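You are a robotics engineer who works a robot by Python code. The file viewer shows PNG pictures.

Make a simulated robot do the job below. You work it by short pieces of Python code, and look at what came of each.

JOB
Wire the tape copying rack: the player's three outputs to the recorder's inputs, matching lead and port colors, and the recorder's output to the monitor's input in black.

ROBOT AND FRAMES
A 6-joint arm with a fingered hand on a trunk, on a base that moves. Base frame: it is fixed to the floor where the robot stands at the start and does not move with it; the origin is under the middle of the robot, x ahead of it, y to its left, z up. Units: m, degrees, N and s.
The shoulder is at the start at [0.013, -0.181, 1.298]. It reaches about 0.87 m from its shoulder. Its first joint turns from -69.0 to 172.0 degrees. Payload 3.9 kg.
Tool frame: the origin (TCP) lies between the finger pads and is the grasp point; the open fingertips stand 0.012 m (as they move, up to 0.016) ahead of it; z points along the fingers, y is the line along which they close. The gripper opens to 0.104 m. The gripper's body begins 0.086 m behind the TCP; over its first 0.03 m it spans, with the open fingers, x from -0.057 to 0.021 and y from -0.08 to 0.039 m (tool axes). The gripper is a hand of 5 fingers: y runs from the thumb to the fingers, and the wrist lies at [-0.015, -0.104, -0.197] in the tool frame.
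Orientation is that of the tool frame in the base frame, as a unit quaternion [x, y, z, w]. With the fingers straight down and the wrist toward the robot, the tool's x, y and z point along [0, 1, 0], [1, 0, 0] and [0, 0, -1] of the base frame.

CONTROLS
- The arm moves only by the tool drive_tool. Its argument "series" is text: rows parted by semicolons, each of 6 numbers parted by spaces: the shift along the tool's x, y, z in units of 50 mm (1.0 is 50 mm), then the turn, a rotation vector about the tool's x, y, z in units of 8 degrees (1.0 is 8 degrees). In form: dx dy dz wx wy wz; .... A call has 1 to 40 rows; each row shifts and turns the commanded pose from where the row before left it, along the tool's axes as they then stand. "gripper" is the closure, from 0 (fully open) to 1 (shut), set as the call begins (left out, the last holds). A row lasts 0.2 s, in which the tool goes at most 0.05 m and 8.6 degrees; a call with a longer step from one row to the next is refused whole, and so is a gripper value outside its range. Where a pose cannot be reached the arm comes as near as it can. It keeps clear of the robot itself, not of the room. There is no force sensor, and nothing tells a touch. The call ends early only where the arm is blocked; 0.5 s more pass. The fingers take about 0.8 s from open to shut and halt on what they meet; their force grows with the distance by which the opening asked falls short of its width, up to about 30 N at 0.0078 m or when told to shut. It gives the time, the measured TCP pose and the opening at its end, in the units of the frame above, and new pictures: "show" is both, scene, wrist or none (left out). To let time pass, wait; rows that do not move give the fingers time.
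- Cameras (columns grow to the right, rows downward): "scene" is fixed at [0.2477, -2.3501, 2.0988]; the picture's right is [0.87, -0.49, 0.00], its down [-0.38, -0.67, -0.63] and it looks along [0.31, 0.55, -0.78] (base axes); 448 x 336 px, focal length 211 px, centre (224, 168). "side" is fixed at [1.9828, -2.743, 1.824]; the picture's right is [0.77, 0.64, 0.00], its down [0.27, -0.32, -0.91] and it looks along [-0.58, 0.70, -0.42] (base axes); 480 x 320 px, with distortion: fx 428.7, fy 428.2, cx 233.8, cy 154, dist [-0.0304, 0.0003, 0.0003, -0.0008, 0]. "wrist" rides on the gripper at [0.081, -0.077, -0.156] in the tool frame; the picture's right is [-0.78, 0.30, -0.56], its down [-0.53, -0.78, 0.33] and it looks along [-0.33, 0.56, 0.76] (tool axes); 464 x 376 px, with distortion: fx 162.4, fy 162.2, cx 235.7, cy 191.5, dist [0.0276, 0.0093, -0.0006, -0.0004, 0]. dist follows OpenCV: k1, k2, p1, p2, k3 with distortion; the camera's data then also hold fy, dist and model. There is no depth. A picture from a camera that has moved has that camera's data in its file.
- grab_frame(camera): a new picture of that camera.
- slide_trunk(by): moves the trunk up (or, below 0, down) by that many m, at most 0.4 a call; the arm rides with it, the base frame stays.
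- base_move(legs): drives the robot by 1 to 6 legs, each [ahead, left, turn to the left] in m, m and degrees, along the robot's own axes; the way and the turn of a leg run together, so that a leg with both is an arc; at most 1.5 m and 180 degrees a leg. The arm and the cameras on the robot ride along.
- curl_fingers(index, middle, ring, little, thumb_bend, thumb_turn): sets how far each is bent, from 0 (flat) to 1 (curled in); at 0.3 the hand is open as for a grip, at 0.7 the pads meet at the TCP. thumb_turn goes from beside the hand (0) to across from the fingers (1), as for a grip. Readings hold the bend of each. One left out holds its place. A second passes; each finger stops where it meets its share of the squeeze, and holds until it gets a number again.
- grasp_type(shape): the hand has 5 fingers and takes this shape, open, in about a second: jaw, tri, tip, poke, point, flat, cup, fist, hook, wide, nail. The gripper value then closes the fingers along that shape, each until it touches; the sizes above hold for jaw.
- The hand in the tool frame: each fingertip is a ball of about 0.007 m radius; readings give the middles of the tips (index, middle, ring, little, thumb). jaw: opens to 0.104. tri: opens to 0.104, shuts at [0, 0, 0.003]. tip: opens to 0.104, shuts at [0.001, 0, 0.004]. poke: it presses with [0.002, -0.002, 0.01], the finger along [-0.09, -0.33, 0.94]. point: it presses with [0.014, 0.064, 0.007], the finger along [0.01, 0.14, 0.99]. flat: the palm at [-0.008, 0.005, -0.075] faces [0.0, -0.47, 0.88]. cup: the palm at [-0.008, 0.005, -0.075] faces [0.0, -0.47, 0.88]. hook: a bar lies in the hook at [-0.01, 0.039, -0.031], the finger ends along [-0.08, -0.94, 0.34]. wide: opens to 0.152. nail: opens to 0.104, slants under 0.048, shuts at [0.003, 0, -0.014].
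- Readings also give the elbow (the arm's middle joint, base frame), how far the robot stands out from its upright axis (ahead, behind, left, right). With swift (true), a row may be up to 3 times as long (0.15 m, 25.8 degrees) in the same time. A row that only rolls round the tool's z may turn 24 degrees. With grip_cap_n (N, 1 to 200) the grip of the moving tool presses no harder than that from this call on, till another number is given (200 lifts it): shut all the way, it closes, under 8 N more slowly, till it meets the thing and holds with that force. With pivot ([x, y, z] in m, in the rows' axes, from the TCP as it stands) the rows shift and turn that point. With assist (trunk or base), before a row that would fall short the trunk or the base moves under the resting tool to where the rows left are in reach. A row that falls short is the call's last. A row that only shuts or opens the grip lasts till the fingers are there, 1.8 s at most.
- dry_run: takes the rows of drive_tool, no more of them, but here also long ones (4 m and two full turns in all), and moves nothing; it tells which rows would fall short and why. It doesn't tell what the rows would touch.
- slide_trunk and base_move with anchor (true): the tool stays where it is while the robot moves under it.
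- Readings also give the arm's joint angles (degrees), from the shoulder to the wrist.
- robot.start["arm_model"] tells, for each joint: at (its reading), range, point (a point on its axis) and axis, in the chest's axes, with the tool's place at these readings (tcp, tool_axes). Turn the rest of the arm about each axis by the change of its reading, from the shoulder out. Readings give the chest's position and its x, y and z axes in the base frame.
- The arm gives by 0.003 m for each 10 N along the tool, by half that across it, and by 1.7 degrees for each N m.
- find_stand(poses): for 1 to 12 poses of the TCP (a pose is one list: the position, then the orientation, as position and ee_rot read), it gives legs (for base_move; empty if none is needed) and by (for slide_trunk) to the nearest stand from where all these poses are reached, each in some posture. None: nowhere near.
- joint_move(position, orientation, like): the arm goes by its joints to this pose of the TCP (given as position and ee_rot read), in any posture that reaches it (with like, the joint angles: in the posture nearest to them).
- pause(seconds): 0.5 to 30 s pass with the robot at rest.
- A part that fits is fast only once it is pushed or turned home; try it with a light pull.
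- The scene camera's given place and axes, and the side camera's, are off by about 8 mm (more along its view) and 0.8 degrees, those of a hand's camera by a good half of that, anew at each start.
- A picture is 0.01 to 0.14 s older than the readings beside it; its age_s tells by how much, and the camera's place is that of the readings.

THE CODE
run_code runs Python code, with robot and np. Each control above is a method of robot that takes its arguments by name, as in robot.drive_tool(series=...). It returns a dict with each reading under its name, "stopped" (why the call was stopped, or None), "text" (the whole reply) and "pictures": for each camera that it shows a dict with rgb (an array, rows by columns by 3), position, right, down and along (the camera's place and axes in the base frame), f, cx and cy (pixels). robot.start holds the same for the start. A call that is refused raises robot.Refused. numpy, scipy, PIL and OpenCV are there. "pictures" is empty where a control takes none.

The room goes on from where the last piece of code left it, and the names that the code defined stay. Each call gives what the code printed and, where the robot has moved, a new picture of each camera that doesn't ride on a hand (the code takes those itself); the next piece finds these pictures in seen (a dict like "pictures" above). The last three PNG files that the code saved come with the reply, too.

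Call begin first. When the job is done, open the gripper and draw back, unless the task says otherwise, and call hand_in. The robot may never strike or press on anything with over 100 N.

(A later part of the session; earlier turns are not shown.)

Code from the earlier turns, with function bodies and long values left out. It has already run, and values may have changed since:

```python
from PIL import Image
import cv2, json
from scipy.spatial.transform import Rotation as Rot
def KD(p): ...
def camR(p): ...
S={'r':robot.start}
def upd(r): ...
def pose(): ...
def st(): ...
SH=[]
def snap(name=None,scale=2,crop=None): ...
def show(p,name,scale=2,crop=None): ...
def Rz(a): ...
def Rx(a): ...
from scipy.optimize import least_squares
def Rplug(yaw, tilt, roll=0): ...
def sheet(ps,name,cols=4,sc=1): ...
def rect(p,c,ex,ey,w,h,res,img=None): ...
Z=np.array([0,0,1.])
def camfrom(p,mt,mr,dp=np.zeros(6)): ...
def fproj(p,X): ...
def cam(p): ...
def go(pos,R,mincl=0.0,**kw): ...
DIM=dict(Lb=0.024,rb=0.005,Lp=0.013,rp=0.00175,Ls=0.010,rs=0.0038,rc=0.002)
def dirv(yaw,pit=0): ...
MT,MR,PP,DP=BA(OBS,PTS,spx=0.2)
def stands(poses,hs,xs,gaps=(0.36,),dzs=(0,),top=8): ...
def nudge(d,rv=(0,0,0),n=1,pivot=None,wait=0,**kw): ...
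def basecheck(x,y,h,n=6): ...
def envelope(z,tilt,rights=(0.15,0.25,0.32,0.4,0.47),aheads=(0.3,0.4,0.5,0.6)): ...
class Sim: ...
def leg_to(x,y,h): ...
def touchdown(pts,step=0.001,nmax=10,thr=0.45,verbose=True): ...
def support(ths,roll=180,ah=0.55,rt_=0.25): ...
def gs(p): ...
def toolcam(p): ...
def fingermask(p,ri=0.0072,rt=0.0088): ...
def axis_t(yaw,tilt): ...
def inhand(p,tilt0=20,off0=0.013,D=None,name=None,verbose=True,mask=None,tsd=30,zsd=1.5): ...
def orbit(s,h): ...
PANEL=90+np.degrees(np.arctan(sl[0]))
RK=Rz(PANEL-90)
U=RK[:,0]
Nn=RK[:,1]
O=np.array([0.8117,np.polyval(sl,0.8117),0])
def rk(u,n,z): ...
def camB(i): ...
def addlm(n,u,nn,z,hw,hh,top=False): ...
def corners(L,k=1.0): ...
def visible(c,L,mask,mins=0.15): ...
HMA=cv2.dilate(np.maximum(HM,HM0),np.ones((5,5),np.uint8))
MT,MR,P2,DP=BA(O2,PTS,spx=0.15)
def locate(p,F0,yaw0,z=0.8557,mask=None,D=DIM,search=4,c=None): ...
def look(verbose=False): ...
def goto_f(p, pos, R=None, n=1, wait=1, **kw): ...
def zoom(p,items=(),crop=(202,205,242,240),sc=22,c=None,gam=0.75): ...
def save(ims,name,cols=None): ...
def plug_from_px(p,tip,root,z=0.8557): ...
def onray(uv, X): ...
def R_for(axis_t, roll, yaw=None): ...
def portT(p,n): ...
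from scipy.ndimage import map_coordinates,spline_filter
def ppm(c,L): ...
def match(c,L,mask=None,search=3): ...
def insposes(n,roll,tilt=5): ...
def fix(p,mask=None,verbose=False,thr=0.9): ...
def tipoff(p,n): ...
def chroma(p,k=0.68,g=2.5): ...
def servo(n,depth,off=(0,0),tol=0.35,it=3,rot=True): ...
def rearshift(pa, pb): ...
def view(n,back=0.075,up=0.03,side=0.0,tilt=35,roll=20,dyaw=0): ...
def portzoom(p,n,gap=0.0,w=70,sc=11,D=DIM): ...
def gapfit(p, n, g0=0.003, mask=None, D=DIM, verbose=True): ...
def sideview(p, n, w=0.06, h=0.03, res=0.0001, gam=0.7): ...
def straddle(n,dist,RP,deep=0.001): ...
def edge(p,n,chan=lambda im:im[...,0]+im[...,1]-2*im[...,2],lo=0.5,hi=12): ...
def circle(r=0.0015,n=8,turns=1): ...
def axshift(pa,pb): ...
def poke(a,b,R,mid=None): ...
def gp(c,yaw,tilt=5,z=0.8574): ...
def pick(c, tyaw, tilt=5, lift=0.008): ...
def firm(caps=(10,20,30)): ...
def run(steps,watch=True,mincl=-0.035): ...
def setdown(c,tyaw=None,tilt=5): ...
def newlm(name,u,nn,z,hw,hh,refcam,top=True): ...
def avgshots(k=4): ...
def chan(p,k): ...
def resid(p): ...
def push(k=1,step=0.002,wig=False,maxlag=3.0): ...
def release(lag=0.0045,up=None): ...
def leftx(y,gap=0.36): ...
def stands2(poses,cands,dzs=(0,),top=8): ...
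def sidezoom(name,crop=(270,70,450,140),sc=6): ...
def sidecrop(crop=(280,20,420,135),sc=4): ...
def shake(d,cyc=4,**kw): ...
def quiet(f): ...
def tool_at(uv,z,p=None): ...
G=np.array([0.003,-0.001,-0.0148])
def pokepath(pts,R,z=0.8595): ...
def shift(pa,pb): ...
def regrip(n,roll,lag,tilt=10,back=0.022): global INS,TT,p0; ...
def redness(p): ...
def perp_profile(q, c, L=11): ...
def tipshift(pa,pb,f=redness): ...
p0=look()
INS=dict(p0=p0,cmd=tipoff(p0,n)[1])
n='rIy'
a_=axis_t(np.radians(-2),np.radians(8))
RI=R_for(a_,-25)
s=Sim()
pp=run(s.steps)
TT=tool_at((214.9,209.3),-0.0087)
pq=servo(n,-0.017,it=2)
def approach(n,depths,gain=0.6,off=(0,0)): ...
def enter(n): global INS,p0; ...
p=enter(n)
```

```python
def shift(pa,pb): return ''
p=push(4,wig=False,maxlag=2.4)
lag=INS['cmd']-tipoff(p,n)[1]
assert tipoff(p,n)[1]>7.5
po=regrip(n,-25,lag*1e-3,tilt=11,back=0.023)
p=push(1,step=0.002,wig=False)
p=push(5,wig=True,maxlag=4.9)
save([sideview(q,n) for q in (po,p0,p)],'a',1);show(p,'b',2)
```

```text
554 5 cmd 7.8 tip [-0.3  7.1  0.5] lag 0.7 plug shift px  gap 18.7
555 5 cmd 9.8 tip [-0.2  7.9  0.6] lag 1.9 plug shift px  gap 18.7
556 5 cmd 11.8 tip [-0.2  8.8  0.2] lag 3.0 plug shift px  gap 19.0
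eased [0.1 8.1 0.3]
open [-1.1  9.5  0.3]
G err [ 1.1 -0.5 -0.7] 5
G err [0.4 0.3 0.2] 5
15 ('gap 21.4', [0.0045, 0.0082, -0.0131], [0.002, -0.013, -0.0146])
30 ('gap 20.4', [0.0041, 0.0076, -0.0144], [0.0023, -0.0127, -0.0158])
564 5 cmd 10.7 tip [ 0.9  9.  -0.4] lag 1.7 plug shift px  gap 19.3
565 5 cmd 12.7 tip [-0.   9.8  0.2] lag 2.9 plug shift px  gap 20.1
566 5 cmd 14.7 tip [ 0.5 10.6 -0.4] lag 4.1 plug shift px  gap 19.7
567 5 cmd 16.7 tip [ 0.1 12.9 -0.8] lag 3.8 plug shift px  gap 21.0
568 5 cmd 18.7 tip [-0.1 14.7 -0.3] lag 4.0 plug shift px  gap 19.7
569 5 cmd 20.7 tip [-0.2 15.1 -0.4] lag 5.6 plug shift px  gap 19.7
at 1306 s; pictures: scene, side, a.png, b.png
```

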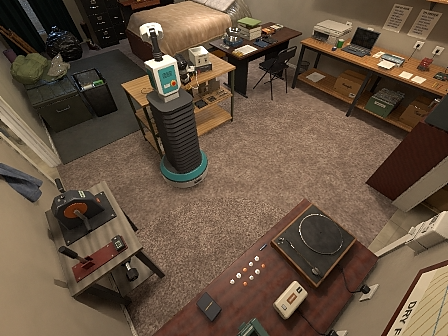

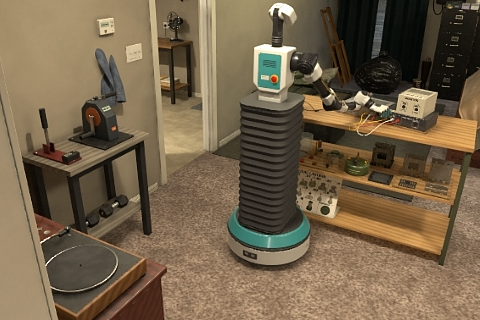

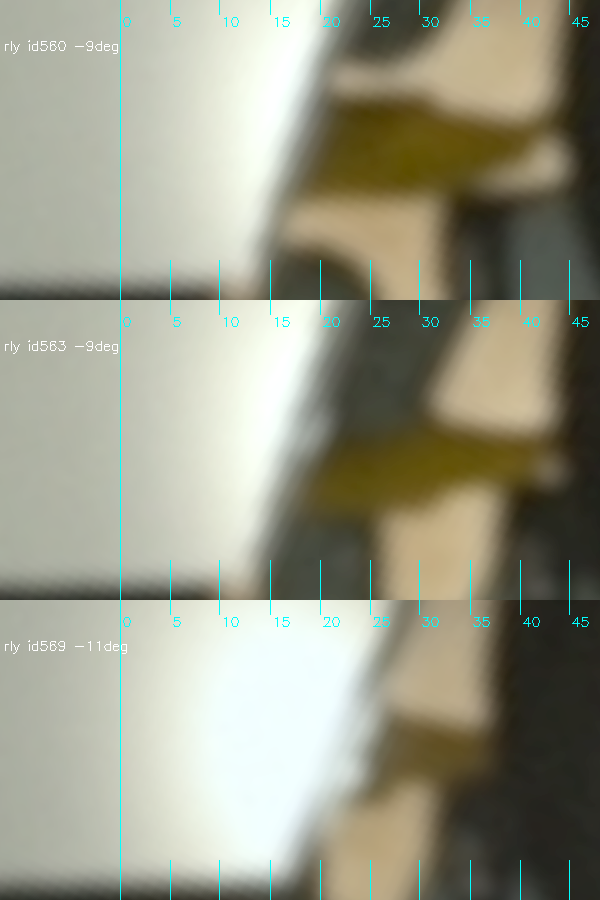

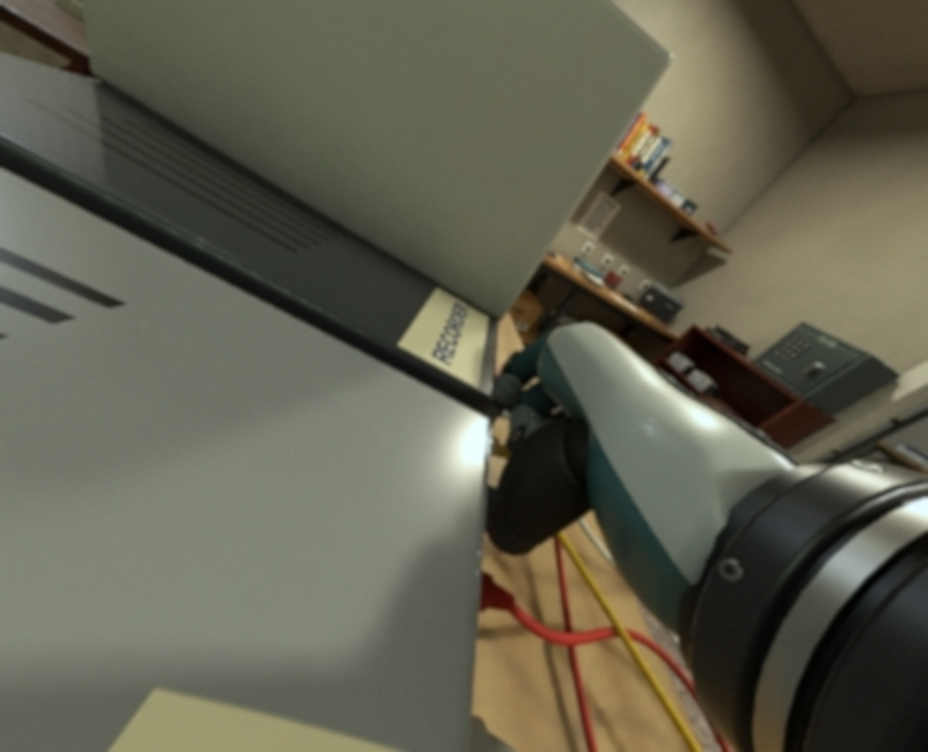

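```python
release(0.0052)
nudge(-Nn*0.02+Z*0.018,n=2)
vb=view(n,0.075,0.05,0.0,28,10)
save([sideview(vb,k) for k in ('rIy','pOr','rIw','pOw','rIr','pOy')],'a',2);show(vb,'b',2);st()
```

```text
eased [-0.2 14.2 -0.6]
fix 572 15 dp [-0.4 -1.1 -0.4] [ 0.23 -0.06 -0.09] med px 0.08
t 1313.0 pos [1.0985, -0.1458, 0.9336] q [0.72, 0.646, 0.116, -0.226] w 0.0219 J [-0.3, 48.1, 0.0, 99.2, 13.2, -83.5, 122.5] elbow [1.0306, -0.5552, 1.0765]
at 1313 s; pictures: scene, side, a.png, b.png
```

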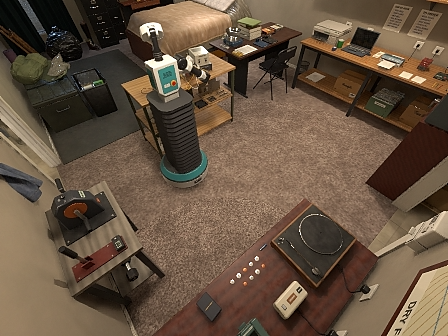

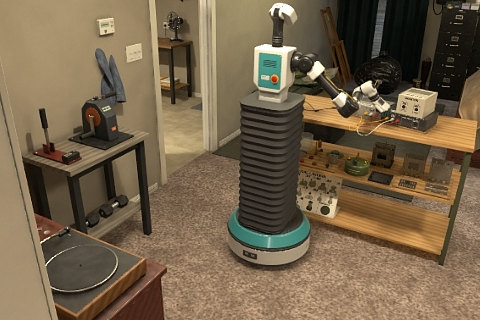

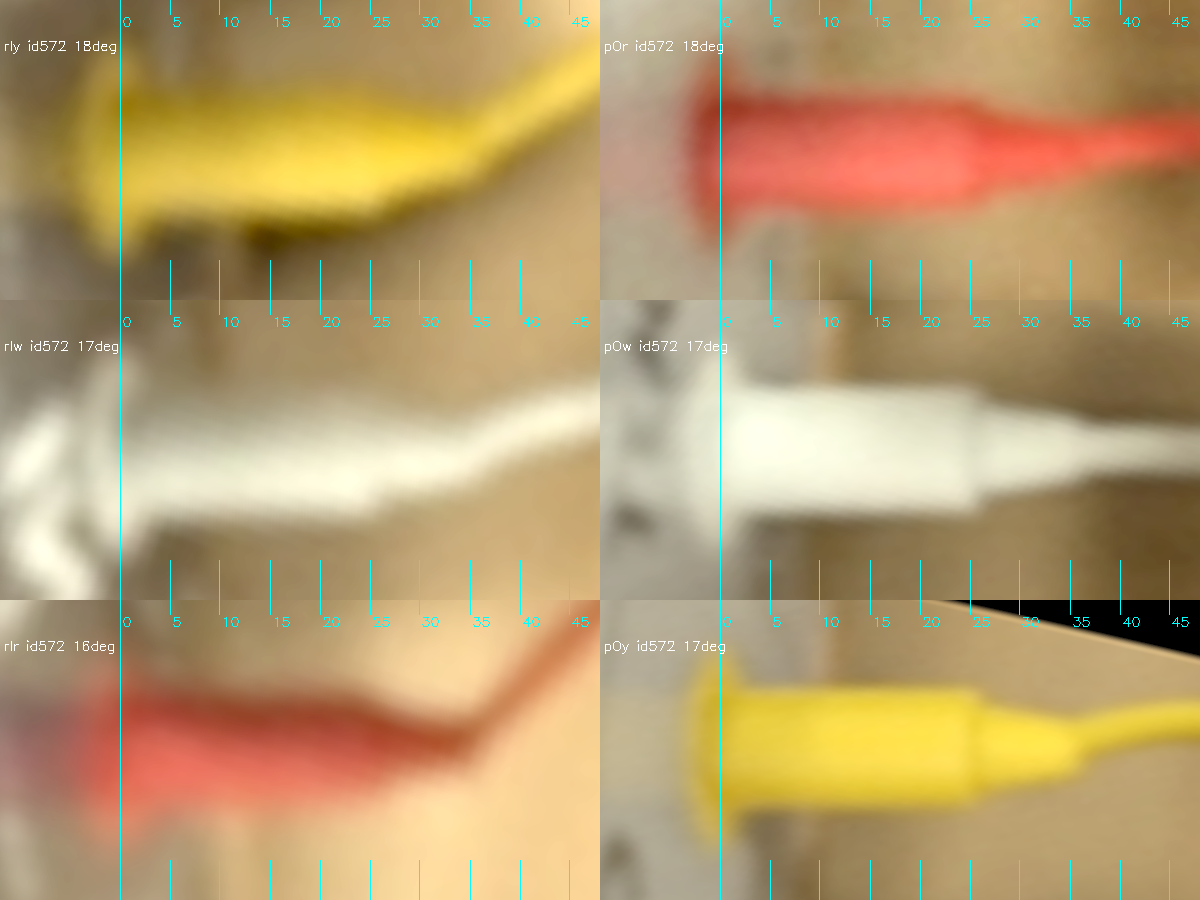

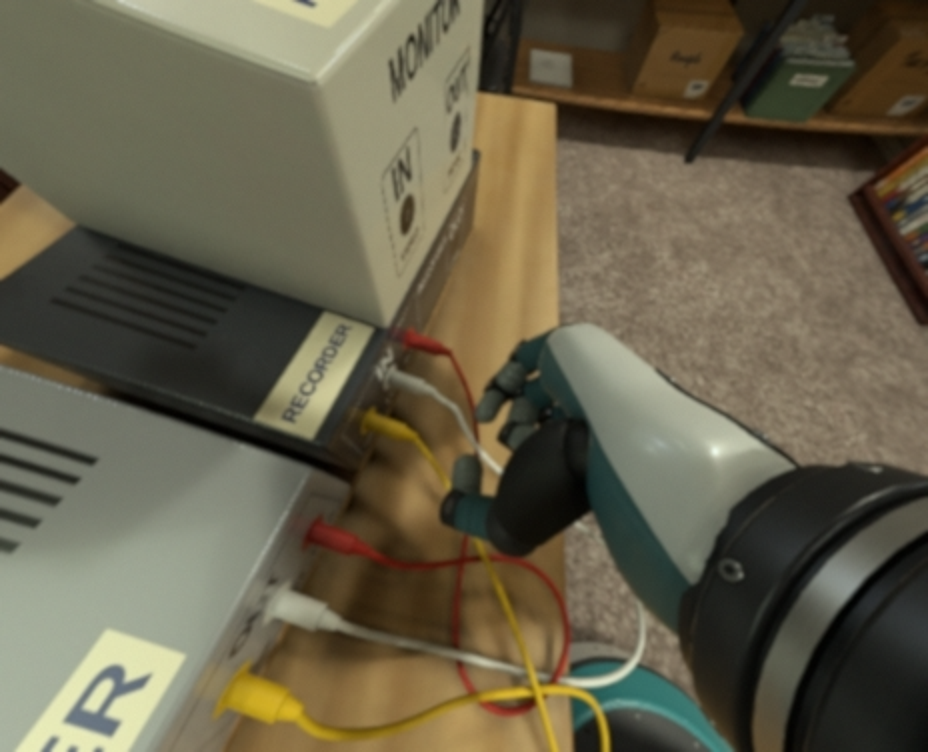

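```python
s=Sim();s.arm(*gp([1.03,-0.19],105,25,z=1.02)).base(0.66,-0.82,100)
run(s.steps,watch=False)
bx_,by_,h_=S['r']['robot x, y, heading'];f_=dirv(np.radians(h_))
def supp(roll,tilt=8):
    Ri=Rplug(0,tilt,roll)      # down of this pose is to be turned to 'ahead'
    Rq=Rz(h_+90)@Rx(-90)@Ri
    assert (Rq@Ri.T@(-Z))@f_>0.99
    pos=np.array([bx_,by_,1.08])+Rz(h_)@[0.56,-0.33,0]
    if go(pos,Rq,0.03,step=0.04,ang=7,check=False) is None: return
    out=[]
    for g in (0.92,0.85,0.8):
        upd(robot.drive_tool(series='0 0 0 0 0 0',gripper=g));v=[]
        for k in range(3):
            nudge([0,0,0.004*(-1)**k],wait=1);pq,R_=pose();b=S['r']['robot x, y, heading'];v.append(S['r']['stands out'][0]-(pq+R_@G-[b[0],b[1],0])@dirv(np.radians(b[2])))
        out.append((g,round(S['r']['fingertips'][0][1],4),round(np.mean(v)*1e3,1)))
    print(roll,out)
for r_ in (58,52): supp(r_)
```

```text
arm FAIL at 0.9285714285714286
too close 0.02649065223730477
too close 0.02649208331085972
at 1313 s; pictures: none, as the robot has not moved
```

```python
s=Sim();s.arm(*gp([1.06,-0.16],100,35,z=1.0)).base(0.68,-0.85,100)
assert s.ok
run(s.steps,watch=False)
bx_,by_,h_=S['r']['robot x, y, heading'];f_=dirv(np.radians(h_))
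for r_ in (58,52): supp(r_)
st()
```

```text
arm m 30 cl 0.041 [-16  59 114   7 -75 130] tcp [ 1.059 -0.153  0.987] base [  0.615  -0.668 100.2  ] gap 0.351 ahead/right [0.43 0.53]
base m 30 cl 0.075 [-16  59 114   7 -75 130] tcp [ 1.126 -0.337  0.987] base [  0.68  -0.85 100.  ] gap 0.541 ahead/right [0.43 0.53]
off by 0.0031401178945319854 0.24481970415656473 time: 1314.2
position: [1.0593, -0.1565, 0.9874]
ee_rot: [0.612, 0.731, 0.195, -0.231]
gripper_width: 0.0219
shape: nail
bend: [0.72, 0.93, 0.95, 0.96, 0.5, 1.0]
fingertips: [[0.003, 0.017, -0.0137], [-0.0074, -0.0049, -0.0463], [-0.0253, -0.0075, -0.0565], [-0.036, -0.0085, -0.0619], [0.0029, -0.018, -0.0152]]
joint angles: [-14.0, 57.5, 0.0, 114.6, 6.2, -76.8, 128.6]
elbow: [1.0694, -0.5915, 1.1
arm 1314.2 [1.0593, -0.1565, 0.9874] [0.615, -0.6683, 100.2] gap 35.0 [-14  58   0 115   6 -77 129]
base 1316.4 [1.1251, -0.3383, 0.9879] [0.6798, -0.8517, 99.9] gap 35.0 [-14  57   0 115   6 -77 128]
58 [(0.92, 0.0109, np.float64(38.8)), (0.85, 0.0148, np.float64(41.0)), (0.8, 0.0185, np.float64(42.4))]
52 [(0.92, 0.0121, np.float64(34.3)), (0.85, 0.0146, np.float64(36.3)), (0.8, 0.018, np.float64(36.2))]
t 1335.4 pos [0.9095, -0.2418, 1.0926] q [-0.102, 0.938, 0.319, -0.093] w 0.0207 J [9.1, 35.3, 0.0, 117.6, 25.8, -46.2, 20.1] elbow [1.0346, -0.7056, 1.0339]
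at 1335 s; pictures: scene, side
```

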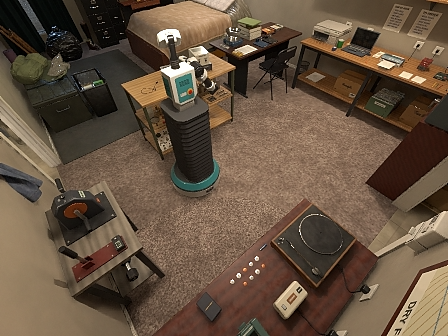

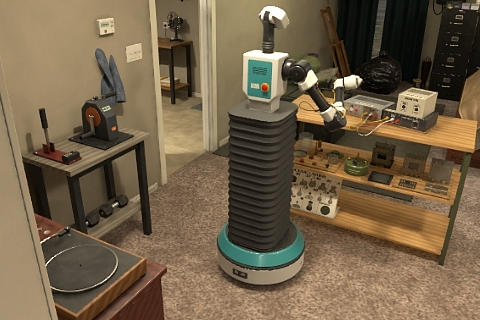

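```python
print('rO');o=stands(insposes('rO',55,9),range(80,125,5),np.arange(0.8,1.15,0.03),gaps=(0.355,0.39),dzs=(0,-0.06),top=12)
print('mI');o=stands(insposes('mI',0,10),range(70,125,5),np.arange(0.55,0.95,0.03),gaps=(0.355,0.39),dzs=(0,0.05),top=10)
print('mI-10');o=stands(insposes('mI',-10,10),range(70,125,5),np.arange(0.55,0.95,0.03),gaps=(0.355,0.39),dzs=(0,0.05),top=5)
for k in (0,1): print(Rplug(PANEL,9,55)@(MT-G)@RK if k==0 else Rplug(PANEL,10,0)@(MT-G)@RK)
```

```text
rO
(37, 105, 0.86, -0.631, 0, [[5, 59, 75, 76, -78, 100], [-23, 79, 89, 97, -55, 105]], 0.02)
(36, 110, 0.86, -0.666, 0, [[5, 61, 67, 79, -77, 97], [-27, 82, 83, 105, -51, 101]], 0.02)
(35, 105, 0.89, -0.626, 0, [[1, 60, 83, 76, -76, 106], [-28, 82, 96, 96, -50, 112]], 0.02)
(35, 110, 0.83, -0.671, 0, [[14, 59, 56, 76, -80, 89], [-19, 77, 75, 101, -60, 96]], 0.02)
(34, 105, 0.83, -0.636, 0, [[11, 58, 66, 75, -81, 93], [-17, 75, 82, 96, -62, 99]], 0.02)
(34, 105, 0.95, -0.615, 0, [[-3, 57, 95, 71, -76, 117], [-29, 79, 107, 84, -49, 126]], 0.02)
(33, 105, 0.98, -0.61, 0, [[-4, 54, 99, 67, -78, 122], [-26, 73, 111, 76, -56, 132]], 0.02)
(33, 110, 1.01, -0.641, 0, [[-5, 57, 99, 68, -74, 126], [-29, 77, 111, 76, -50, 137]], 0.02)
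(32, 105, 0.92, -0.621, 0, [[-2, 59, 89, 74, -75, 112], [-31, 83, 102, 92, -47, 119]], 0.02)
(31, 105, 0.8, -0.641, 0, [[20, 56, 53, 70, -84, 84], [-9, 70, 73, 93, -69, 93]], 0.02)
(31, 105, 0.89, -0.661, 0, [[14, 51, 72, 66, -84, 100], [-7, 65, 88, 81, -70, 109]], 0.02)
(31, 105, 0.92, -0.656, 0, [[11, 51, 79, 66, -84, 106], [-9, 64, 94, 78, -69, 115]], 0.02)
mI
(37, 115, 0.61, -0.708, 0.05, [[16, 56, 52, 16, -76, 98], [-28, 80, 78, 45, -68, 127]], 0.065)
(31, 105, 0.61, -0.673, 0.05, [[26, 45, 55, 3, -79, 92], [5, 55, 76, 17, -84, 104]], 0.065)
(30, 105, 0.58, -0.678, 0, [[33, 49, 52, 4, -80, 86], [7, 62, 75, 23, -85, 101]], 0.065)
(30, 110, 0.61, -0.708, 0, [[29, 51, 53, 7, -82, 90], [-1, 67, 77, 30, -85, 109]], 0.065)
(30, 100, 0.61, -0.673, 0.05, [[37, 37, 48, -6, -76, 87], [18, 44, 70, 5, -85, 94]], 0.065)
(30, 110, 0.64, -0.668, 0.05, [[9, 54, 70, 15, -85, 104], [-25, 77, 90, 38, -76, 130]], 0.065)
(28, 100, 0.58, -0.678, 0, [[44, 40, 44, -6, -77, 82], [23, 49, 68, 8, -87, 89]], 0.065)
(28, 105, 0.58, -0.678, 0.05, [[33, 45, 43, 1, -72, 87], [9, 55, 68, 17, -80, 99]], 0.065)
(28, 105, 0.64, -0.703, 0.05, [[35, 39, 48, -5, -78, 91], [16, 47, 71, 7, -87, 98]], 0.065)
(27, 85, 0.67, -0.663, 0.05, [[48, 14, 42, -26, -76, 86], [35, 17, 64, -21, -85, 83]], 0.065)
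mI-10
(36, 110, 0.58, -0.678, 0.05, [[18, 50, 52, -1, -74, 98], [-8, 62, 74, 16, -79, 114]], 0.066)
(35, 110, 0.55, -0.683, 0, [[23, 55, 50, 2, -74, 92], [-15, 74, 75, 29, -76, 116]], 0.066)
(32, 100, 0.61, -0.673, 0.05, [[34, 34, 48, -19, -74, 92], [18, 40, 69, -9, -83, 95]], 0.066)
(32, 110, 0.61, -0.673, 0.05, [[13, 50, 61, 1, -80, 101], [-11, 62, 81, 16, -83, 118]], 0.066)
(31, 85, 0.7, -0.658, 0.05, [[42, 9, 48, -39, -77, 90], [31, 11, 68, -36, -84, 86]], 0.066)
[0.0811 0.0556 0.151 ]
[-0.0772  0.0529  0.154 ]
at 1335 s; pictures: none, as the robot has not moved
```

```python
s=Sim();s.arm(*gp([0.98,-0.26],115,30,z=1.08)).base(0.93,-0.70,103)
def vp(u,nn,z,dyaw,tilt,roll):
    R_=Rplug(PANEL+dyaw,tilt,roll);return rk(u,nn,z)-R_@G,R_
s.arm(*vp(0.42,-0.09,1.07,10,30,10)).arm(*vp(0.43,-0.07,1.04,0,25,20)).arm(*vp(0.48,-0.10,0.98,0,25,40)).arm(*vp(0.477,-0.11,0.93,0,12,55))
assert s.ok
run(s.steps[:2],watch=False);SV=[]
for stp in s.steps[2:]:
    run([stp],watch=False);SV.append(look(True))
sheet(SV,'a',2,1.3)
```

```text
arm m 19 cl 0.186 [ 25  19 108 -10 -96  79] tcp [ 0.978 -0.255  1.066] base [  0.68   -0.852 100.   ] gap 0.543 ahead/right [0.54 0.4 ]
base m 19 cl -0.023 [ 25  19 108 -10 -96  79] tcp [ 1.196 -0.089  1.066] base [  0.93  -0.7  103.  ] gap 0.435 ahead/right [0.54 0.4 ]
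arm m 1 cl -0.017 [  17   24  120   -8 -114  102] tcp [ 1.223 -0.169  1.056] base [  0.93  -0.7  103.  ] gap 0.435 ahead/right [0.45 0.41]
arm FAIL at 0.5
Traceback (most recent call last):
  File "code213", line 5, in <module>
    assert s.ok
           ^^^^
AssertionError
at 1335 s; pictures: none, as the robot has not moved
```

```python
s=Sim();s.arm(*gp([0.98,-0.30],112,35,z=1.08)).base(0.91,-0.76,100)
s.arm(*vp(0.42,-0.085,1.08,10,35,10)).arm(*vp(0.43,-0.07,1.05,0,28,20)).arm(*vp(0.48,-0.10,0.99,0,25,40)).base(0.91,-0.66,103,True).arm(*vp(0.477,-0.11,0.93,0,12,55))
assert s.ok
run(s.steps[:2],watch=False);SV=[]
for stp in s.steps[2:]:
    run([stp],watch=False)
    if stp[0]=='arm': SV.append(look(True))
sheet(SV,'a',2,1.3)
```

```text
arm m 19 cl 0.191 [ 16  21 118 -10 -96  87] tcp [ 0.977 -0.294  1.067] base [  0.68   -0.852 100.   ] gap 0.543 ahead/right [0.5  0.39]
base m 19 cl 0.09 [ 16  21 118 -10 -96  87] tcp [ 1.208 -0.202  1.067] base [  0.91  -0.76 100.  ] gap 0.491 ahead/right [0.5  0.39]
arm m 13 cl 0.049 [  27   19  104  -12 -102   99] tcp [ 1.224 -0.162  1.066] base [  0.91  -0.76 100.  ] gap 0.491 ahead/right [0.53 0.41]
arm m 9 cl 0.036 [  32   21   94   -4 -106  107] tcp [ 1.233 -0.149  1.036] base [  0.91  -0.76 100.  ] gap 0.491 ahead/right [0.55 0.42]
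arm m 9 cl 0.038 [ 17  44  97  40 -93 123] tcp [ 1.276 -0.183  0.978] base [  0.91  -0.76 100.  ] gap 0.491 ahead/right [0.5  0.46]
anchor FAIL at 0.6
Traceback (most recent call last):
  File "code214", line 3, in <module>
    assert s.ok
           ^^^^
AssertionError
at 1335 s; pictures: none, as the robot has not moved
```

```python
s=Sim();s.arm(*gp([0.98,-0.30],112,35,z=1.08)).base(0.91,-0.76,100)
s.arm(*vp(0.42,-0.085,1.08,10,35,10)).arm(*vp(0.43,-0.07,1.05,0,28,20)).arm(*vp(0.48,-0.10,0.99,0,25,40)).arm(*vp(0.477,-0.11,0.93,0,12,55)).base(0.92,-0.665,100,True)
assert s.ok
run(s.steps[:2],watch=False);SV=[]
for stp in s.steps[2:]:
    run([stp],watch=False)
    if stp[0]=='arm': SV.append(look(True))
sheet(SV,'a',2,1.3)
```

```text
arm m 19 cl 0.191 [ 16  21 118 -10 -96  87] tcp [ 0.977 -0.294  1.067] base [  0.68   -0.852 100.   ] gap 0.543 ahead/right [0.5  0.39]
base m 19 cl 0.09 [ 16  21 118 -10 -96  87] tcp [ 1.208 -0.202  1.067] base [  0.91  -0.76 100.  ] gap 0.491 ahead/right [0.5  0.39]
arm m 13 cl 0.049 [  27   19  104  -12 -102   99] tcp [ 1.224 -0.162  1.066] base [  0.91  -0.76 100.  ] gap 0.491 ahead/right [0.53 0.41]
arm m 9 cl 0.036 [  32   21   94   -4 -106  107] tcp [ 1.233 -0.149  1.036] base [  0.91  -0.76 100.  ] gap 0.491 ahead/right [0.55 0.42]
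arm m 9 cl 0.038 [ 17  44  97  40 -93 123] tcp [ 1.276 -0.183  0.978] base [  0.91  -0.76 100.  ] gap 0.491 ahead/right [0.5  0.46]
arm m 23 cl 0.035 [ 21  44  79  58 -91 106] tcp [ 1.269 -0.196  0.921] base [  0.91  -0.76 100.  ] gap 0.491 ahead/right [0.49 0.45]
anch m 25 cl 0.035 [-13  69 105  79 -66 123] tcp [ 1.269 -0.196  0.921] base [  0.92   -0.665 100.   ] gap 0.399 ahead/right [0.4  0.43]
arm 1339.2 [0.9764, -0.2948, 1.0668] [0.6798, -0.8516, 100.0] gap 35.5 [ 17  20   0 119 -10 -96  86]
base 1341.9 [1.2085, -0.2047, 1.0665] [0.9101, -0.7608, 99.4] gap 35.5 [ 17  20   0 119 -10 -96  86]
arm 1343.3 [1.2243, -0.1623, 1.0664] [0.91, -0.7608, 99.4] gap 35.5 [  28   18    0  104  -13 -102   98]
fix 578 13 dp [-0.4 -1.3 -0.2] [-0.16 -0.02  0.  ] med px 0.08
arm 1344.8 [1.234, -0.1503, 1.0355] [0.91, -0.7608, 99.4] gap 35.5 [  34   19    0   94   -6 -107  107]
fix 580 10 dp [-1.3 -0.5  0.1] [ 0.05  0.01 -0.01] med px 0.07
arm 1346.9 [1.2739, -0.1814, 0.979] [0.91, -0.7608, 99.4] gap 35.5 [ 19  42   0  98  38 -95 123]
fix 582 11 dp [-0.8 -1.1  0.6] [ 0.04 -0.08  0.02] med px 0.07
arm 1348.7 [1.2698, -0.1967, 0.9206] [0.91, -0.7608, 99.4] gap 35.5 [ 22  43   0  81  57 -92 107]
fix 584 10 dp [-1.4  0.1  0.3] [ 0.03 -0.13  0.01] med px 0.07
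base 1352.0 [1.2681, -0.1968, 0.921] [0.9243, -0.6626, 100.5] gap 35.5 [-16  73   0 107  80 -62 126]
at 1352 s; pictures: scene, side, a.png
```

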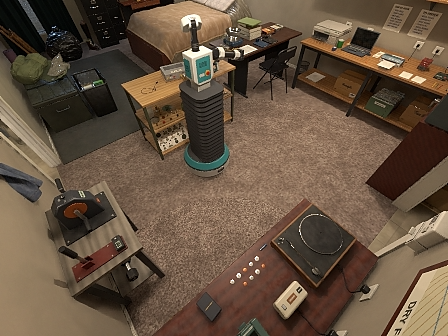

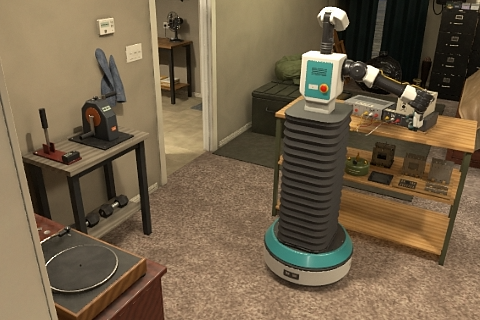

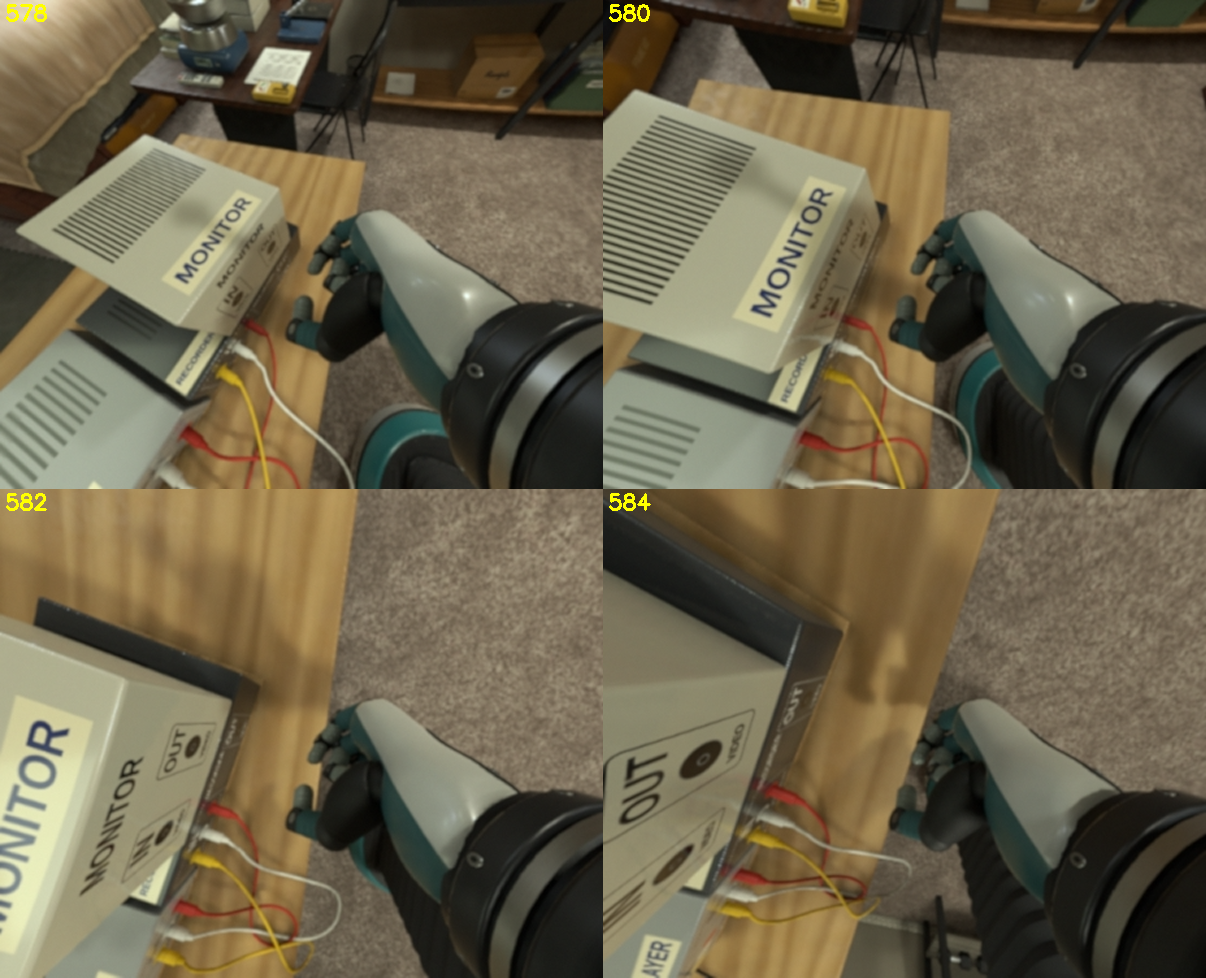

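```python
upd(robot.drive_tool(series='0 0 0 0 0 0',gripper=0.92))
RV=[]
for nn in (-0.10,-0.085,-0.07,-0.055,-0.04,-0.028,-0.02):
    r=go(*vp(0.4768,nn,0.899,0,9,55),-0.035,step=0.008)
    if r is None: break
    q=look(True);RV.append(q)
    print(nn,'G',np.round((q['tcp']+q['R']@G-O)@RK*1e3,1),'cam',np.round((q['tcp']+q['R']@MT-O)@RK*1e3,1),'ang err',np.round(Rot.from_matrix(q['R']@Rplug(PANEL,9,55).T).as_rotvec(degrees=True),1))
    if abs((q['tcp']+q['R']@G-O)@Nn-nn)>0.003 or r.get('stopped'): break
sheet(RV[1:],'a',3,0.9);st()
```

```text
fix 586 5 dp [0.6 0.7 0.6] [-0.   -0.13  0.09] med px 0.05
-0.1 G [ 477.  -101.3  898.8] cam [ 558.2  -45.8 1049.8] ang err [-0.  -0.  -0.2]
fix 587 4 dp [-0.6 -1.   0.1] [0.07 0.08 0.04] med px 0.22
-0.085 G [477.2 -82.8 899.8] cam [ 558.5  -27.  1050.6] ang err [-0.1  0.1 -0.1]
fix: only []
-0.07 G [477.1 -71.8 898.8] cam [ 556.9  -16.3 1050.6] ang err [ 0.3 -0.3  0.6]
fix: only []
-0.055 G [475.9 -55.2 898.8] cam [ 557.5    0.8 1049.4] ang err [-0.2  0.2 -0.1]
fix: only []
-0.04 G [477.1 -38.6 898.8] cam [ 558.6   16.2 1049.9] ang err [ 0.2  0.1 -0.2]
fix: only []
-0.028 G [476.3 -28.2 899.2] cam [ 557.8   26.6 1050.3] ang err [ 0.2  0.1 -0.2]
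fix: only []
-0.02 G [477.9 -20.4 898.9] cam [ 558.3   36.8 1049.7] ang err [-0.5 -0.1  0.3]
t 1363.4 pos [1.2756, -0.1073, 0.8894] q [0.67, 0.58, -0.267, -0.379] w 0.0079 J [22.2, 41.0, 0.0, 75.4, 55.0, -91.9, 102.2] elbow [1.2928, -0.4622, 1.0774]
at 1363 s; pictures: scene, side, a.png
```

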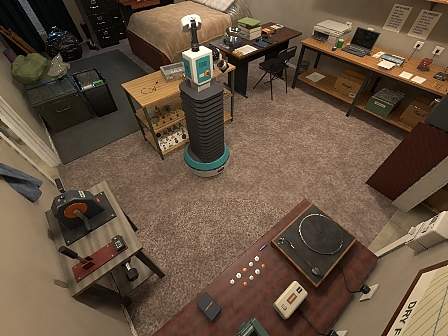

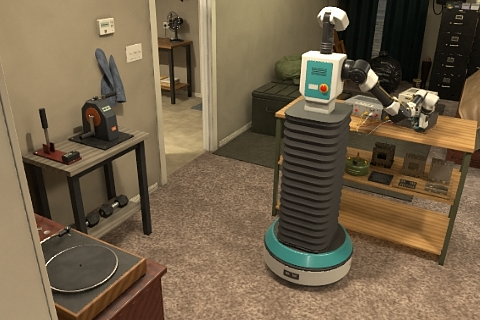

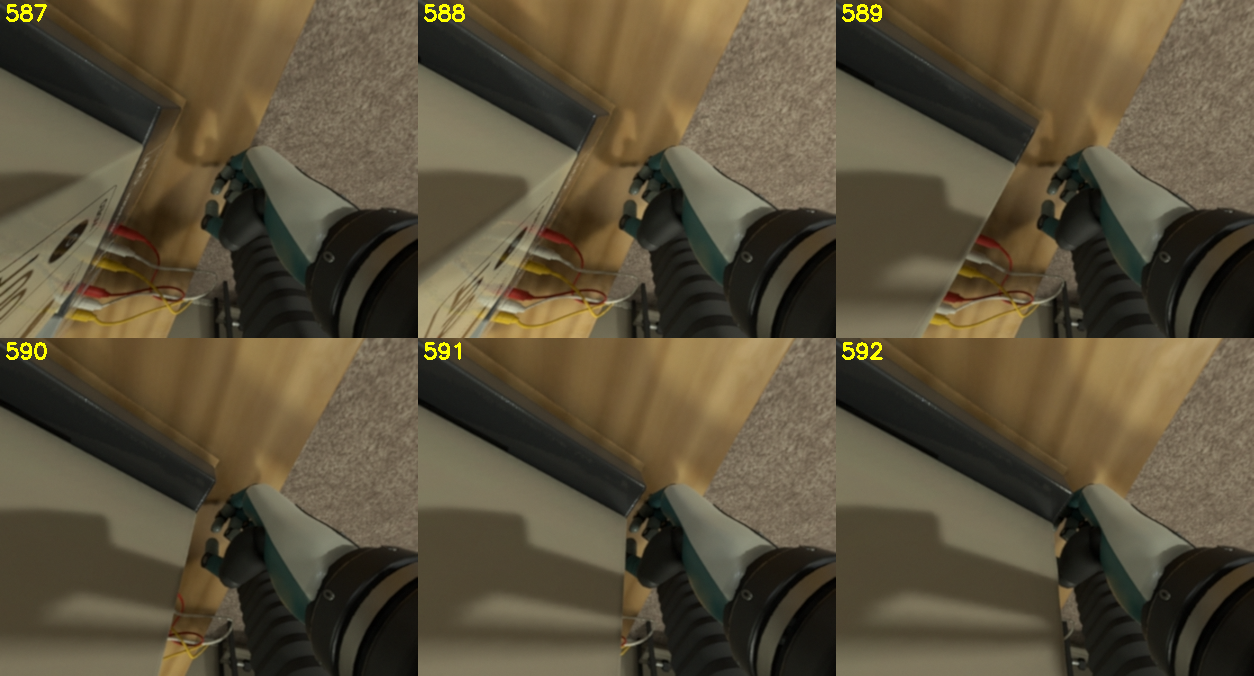

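```python
for nn in (-0.032,-0.045,-0.06,-0.10):
    go(*vp(0.4768,nn,0.8975,0,9,55),-0.035,step=0.01);q=look();RV.append(q)
def lineplot(q,lines,name,sc=2.4):
    c=q['fix'];im=cv2.resize((255*(q['rgb']/255.)**0.7).astype('u1'),None,fx=sc,fy=sc,interpolation=cv2.INTER_CUBIC)
    for k,(a,b) in lines.items():
        uv=fproj(c,[rk(*(np.array(a)*(1-t)+np.array(b)*t)) for t in np.linspace(0,1,12)])
        for u_ in uv: cv2.circle(im,tuple(np.round((u_+0.5)*sc-0.5).astype(int)),2,(0,255,255),-1)
        cv2.putText(im,k,tuple(np.round(uv[5]*sc+[6,0]).astype(int)),0,0.5,(255,0,255),1)
    if name: Image.fromarray(im).save(name+'.png')
    return im
e0=(np.array([1.25,-0.345+0.169*(1.25-0.42),0.85])-O)@RK;e1=(np.array([1.45,-0.345+0.169*(1.45-0.42),0.85])-O)@RK;print(e0,e1)
LN={'L1':((0.511,0.012,0.942),(0.511,0.10,0.942)),'L2':((0.510,0,0.95),(0.510,0,1.0)),'L3':((0.537,0.012,0.942),(0.537,0.10,0.942)),'L5':((0.515,0,0.942),(0.533,0,0.942)),'L4':(tuple(e0*0.25+e1*0.75),tuple(e1*1.4-e0*0.4)),'L6':((0.545,0.01,0.856),(0.545,0.15,0.856))}
lineplot(RV[4],LN,'a');lineplot(RV[6],LN,'b');
```

```text
fix: only []
fix: only []
fix: only []
[ 0.4466 -0.12    0.85  ] [ 0.6441 -0.0738  0.85  ]
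at 1370 s; pictures: scene, side, a.png, b.png
```

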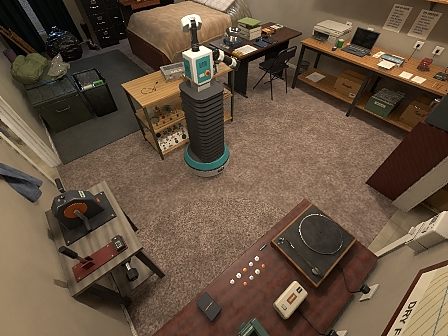

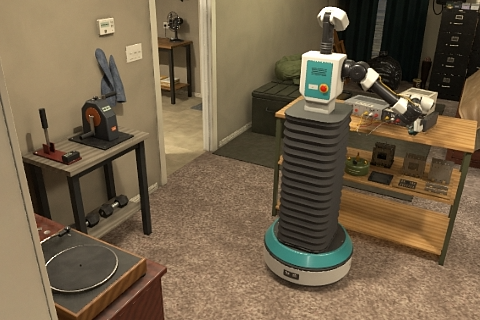

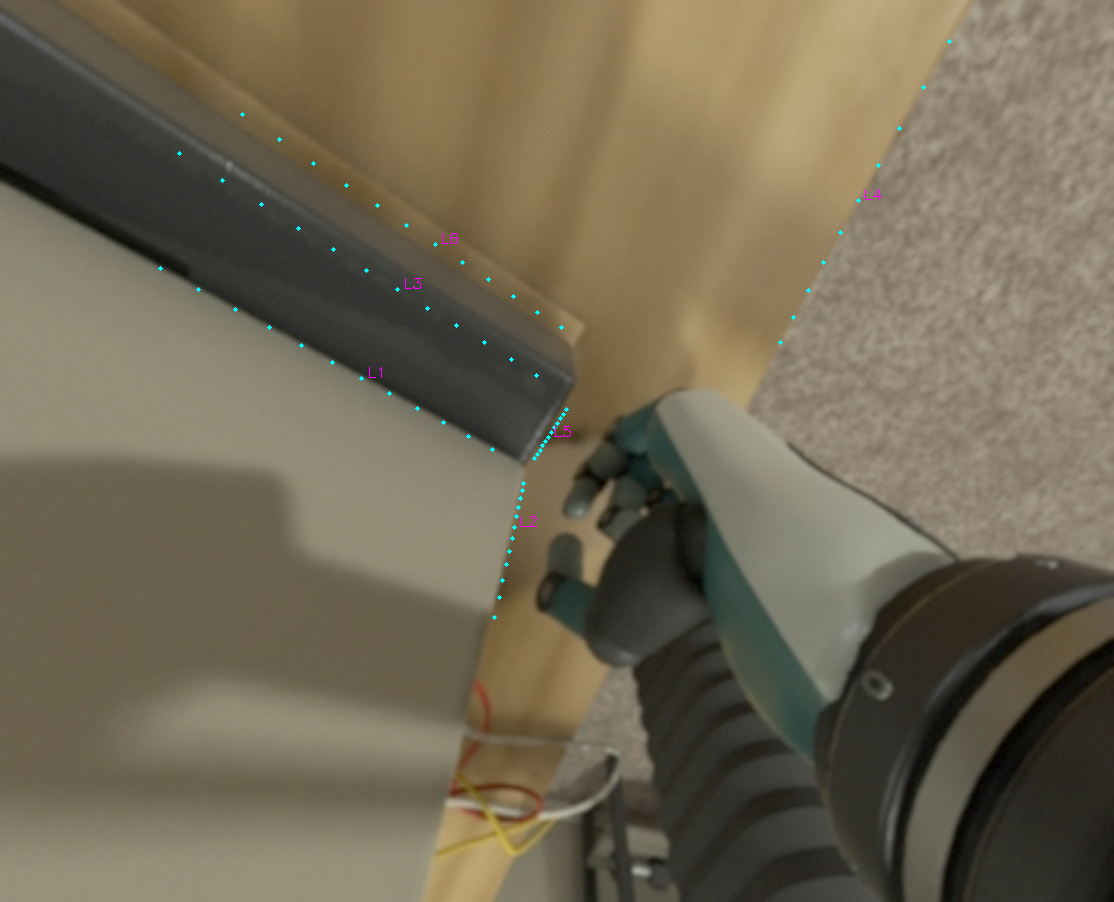

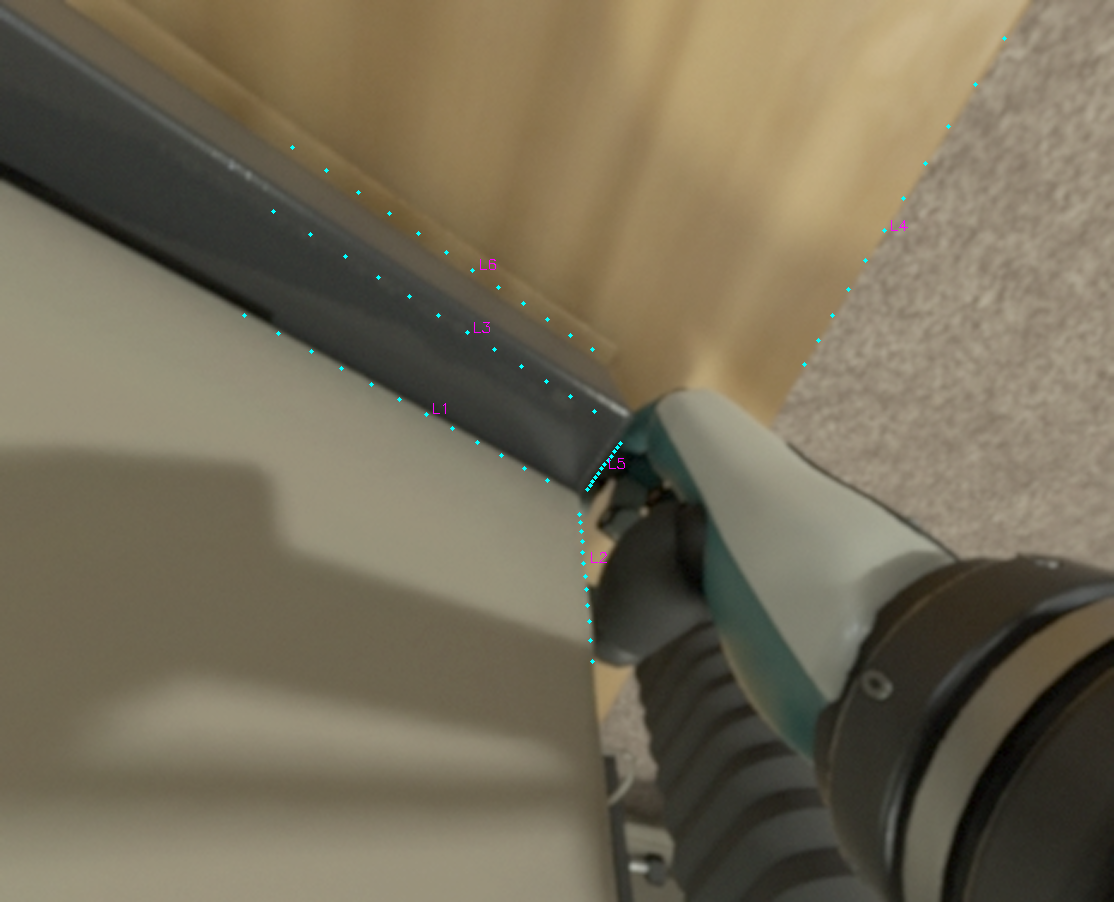

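```python
from scipy.ndimage import gaussian_filter1d
LN={'L1':[(0.5118,0.008,0.942),(0.5118,0.075,0.942)],'L2':[(0.5095,0,0.985),(0.5095,0,1.025)],'L3':[(0.5415,0.015,0.859),(0.5415,0.14,0.859)],'L4':[tuple(e0*0.3+e1*0.7+[0,0.001,0]),tuple(e1*1.25-e0*0.25+[0,0.001,0])]}
LN={k:np.array([rk(*a) for a in v]) for k,v in LN.items()}
def edgepts(c,k,AB,W=4):
    ts=np.linspace(0,1,16);X=AB[0]+ts[:,None]*(AB[1]-AB[0]);uv=fproj(c,X);d=fproj(c,X+1e-3*(AB[1]-AB[0]))-uv;d/=np.linalg.norm(d,axis=1)[:,None];nr=np.c_[-d[:,1],d[:,0]]
    im=c['rgb'].astype(float);s_=np.arange(-W-3,W+3.01,0.25);out=[]
    for u_,dd,nn in zip(uv,d,nr):
        if not(8<u_[0]<455 and 8<u_[1]<367) or HMA[int(u_[1]),int(u_[0])]: continue
        P=u_+s_[:,None,None]*nn+np.arange(-2,3)[None,:,None]*dd
        v=np.stack([map_coordinates(im[...,j],[P[...,1],P[...,0]],order=1).mean(1) for j in range(3)],1)
        if k=='L1': v=v.mean(1,keepdims=True)
        if k in('L3','L4'): v=(v[:,0]-1.15*v[:,2])[:,None]
        g=np.linalg.norm(gaussian_filter1d(v,3,axis=0,order=1),axis=1)*4;g[np.abs(s_)>W]=0;i=g.argmax()
        if g[i]<3 or abs(s_[i])>=W: continue
        a,b,c_=g[i-1:i+2];out.append(u_+nn*(s_[i]+0.25*0.5*(a-c_)/(a-2*b+c_)))
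    return np.array(out).reshape(-1,2)
def rays_cam(c,uv):
    K,D=KD(c);x=cv2.undistortPoints(uv.reshape(-1,1,2).astype('f8'),K,np.array(D,float)).reshape(-1,2);r=np.c_[x,np.ones(len(x))];return r/np.linalg.norm(r,axis=1)[:,None]
def lres(c,AB,r):
    nn=np.cross(AB[0]-c['position'],AB[1]-c['position']);nn/=np.linalg.norm(nn);return 162*(r@camR(c).T)@nn
BIAS=np.array([-0.5,0,0.3,0,0,0])
def measure(q,c=None):
    c=c or camfrom(q,MT,MR,BIAS*1e-3);ncam=(c['position']-O)@Nn;o={}
    for k,AB in LN.items():
        if k=='L2' and ncam<0.005: continue
        uv=edgepts(c,k,AB,6 if k=='L2' else 4)
        if len(uv)>=5: o[k]=rays_cam(c,uv)
    return o
pics=[SH[584]]+RV;OB=[measure(q) for q in pics]
print([(q['id'],{k:len(v) for k,v in o.items()}) for q,o in zip(pics,OB)])
def lines_of(x):
    L={k:v.copy() for k,v in LN.items()}
    L['L1']+=1e-3*x[0]*U;L['L2']+=1e-3*(x[1]*U+x[2]*Nn);L['L3']+=1e-3*(x[3]*U+x[4]*Z);L['L4'][0]+=1e-3*x[5]*Nn;L['L4'][1]+=1e-3*x[6]*Nn;return L
def f(x,parts=False):
    L=lines_of(x);e=[];pr=[]
    for j,(q,o) in enumerate(zip(pics,OB)):
        dp=x[7+6*j:13+6*j];c=camfrom(q,MT,MR,dp*1e-3)
        e+=[lres(c,L[k],r)/0.5 for k,r in o.items()]
        if q['nfix']>=4: pr+=list((dp[:3]-(q['ftcp']-q['tcp'])*1e3)/0.35)
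        else: pr+=list((dp[:3]-BIAS[:3])/0.7)
        pr+=list(np.degrees(dp[3:]*1e-3)/0.15)
    return e if parts else np.r_[np.concatenate(e),pr,x[:7]/2]
s_=least_squares(f,np.zeros(7+6*len(pics)),loss='soft_l1');print(np.round(s_.x[:7],2))
e=f(s_.x,True);print('rms px',np.sqrt(np.mean(np.concatenate(e)**2))*0.5,'med',np.median(np.abs(np.concatenate(e)))*0.5)
for j,q in enumerate(pics): dp=s_.x[7+6*j:13+6*j];print(q['id'],np.round(dp[:3],1),np.round(np.degrees(dp[3:]*1e-3),2),'G',np.round((q['tcp']+dp[:3]*1e-3+q['R']@G-O)@RK*1e3,1))
LNC=lines_of(s_.x)
```

```text
[(584, {'L1': 16, 'L3': 16, 'L4': 14}), (586, {'L1': 13, 'L3': 14, 'L4': 12}), (587, {'L1': 16, 'L3': 16, 'L4': 14}), (588, {'L1': 16, 'L3': 16, 'L4': 15}), (589, {'L1': 16, 'L3': 16, 'L4': 16}), (590, {'L1': 16, 'L2': 16, 'L3': 16, 'L4': 16}), (591, {'L1': 16, 'L2': 8, 'L3': 16, 'L4': 16}), (592, {'L1': 15, 'L2': 8, 'L3': 16, 'L4': 16}), (593, {'L1': 16, 'L2': 9, 'L3': 16, 'L4': 16}), (594, {'L1': 16, 'L2': 16, 'L3': 16, 'L4': 16}), (595, {'L1': 16, 'L3': 16, 'L4': 16}), (596, {'L1': 13, 'L3': 14, 'L4': 13})]
[-0.72  0.04 -0.27  0.1  -0.01 -2.81 -2.82]
rms px 0.35735804608176946 med 0.058936087054330705
584 [-1.3  0.4  0.3] [ 0.06 -0.05  0.04] G [ 476.3 -110.7  930.5]
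586 [0.5 0.8 0.6] [0.01 0.04 0.08] G [ 477.4 -100.5  899.4]
587 [-0.5 -1.   0.1] [-0.   -0.03 -0.1 ] G [476.8 -83.8 899.8]
588 [-0.6  0.1  0.2] [-0.02  0.02 -0.07] G [476.6 -71.8 899. ]
589 [0.1 0.2 0.2] [-0.   -0.01 -0.13] G [475.9 -54.9 899.1]
590 [-0.3 -0.7  0.5] [ 0.   -0.04 -0.12] G [476.9 -39.3 899.3]
591 [ 0.  -0.2  0.5] [-0.04 -0.05 -0.1 ] G [476.3 -28.4 899.7]
592 [-0.6 -0.3  0.3] [-0.08 -0.   -0.03] G [477.3 -20.7 899.2]
593 [-0.6 -1.   0.6] [-0.07 -0.   -0.07] G [475.6 -32.3 897.2]
594 [-0.7 -0.3  0.8] [-0.02 -0.03  0.03] G [476.1 -46.  898.5]
595 [-1.2 -0.   0.2] [-0.02  0.04 -0.02] G [476.6 -60.3 898.7]
596 [ 0.6 -0.5  0.7] [-0.01  0.06  0.01] G [476.3 -99.7 898.3]
at 1370 s; pictures: none, as the robot has not moved
```

```python
LN=LNC;LINEFIX=[False]
def linefix(p,verbose=False):
    x=BIAS.copy()
    for it in range(2):
        o=measure(p,camfrom(p,MT,MR,x*1e-3))
        if 'L1' not in o or 'L4' not in o: print('linefix: only',list(o));return
        def f(x):
            c=camfrom(p,MT,MR,x*1e-3);return np.r_[np.concatenate([lres(c,LN[k],r)/0.4 for k,r in o.items()]),(x[:3]-BIAS[:3])/0.7,np.degrees(x[3:]*1e-3)/0.15]
        s=least_squares(f,x);s=least_squares(f,s.x,loss='cauchy');x=s.x
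    p['fix']=camfrom(p,MT,MR,x*1e-3);p['ftcp']=p['tcp']+x[:3]*1e-3;p['fR']=Rot.from_rotvec(x[3:]*1e-3).as_matrix()@p['R'];p['nfix']='L%d'%len(o)
    if verbose: print('linefix',p['id'],list(o),np.round(x[:3],1),np.round(np.degrees(x[3:]*1e-3),2),'med %.2f'%(0.4*np.median(np.abs(s.fun))))
def look(verbose=False):
    upd(robot.pause(seconds=0.5));p=snap()
    if LINEFIX[0]:
        p['fix']=cam(p);p['ftcp'],p['fR']=p['tcp'],p['R'];p['nfix']=0;linefix(p,verbose)
    else: fix(p,verbose=verbose)
    return p
save([rect(SH[i]['fix'],rk(0.427,0.03,1.065),U,Nn,0.18,0.08,0.0002) for i in (578,580,582)],'a',1)
```

```text
at 1370 s; pictures: a.png
```

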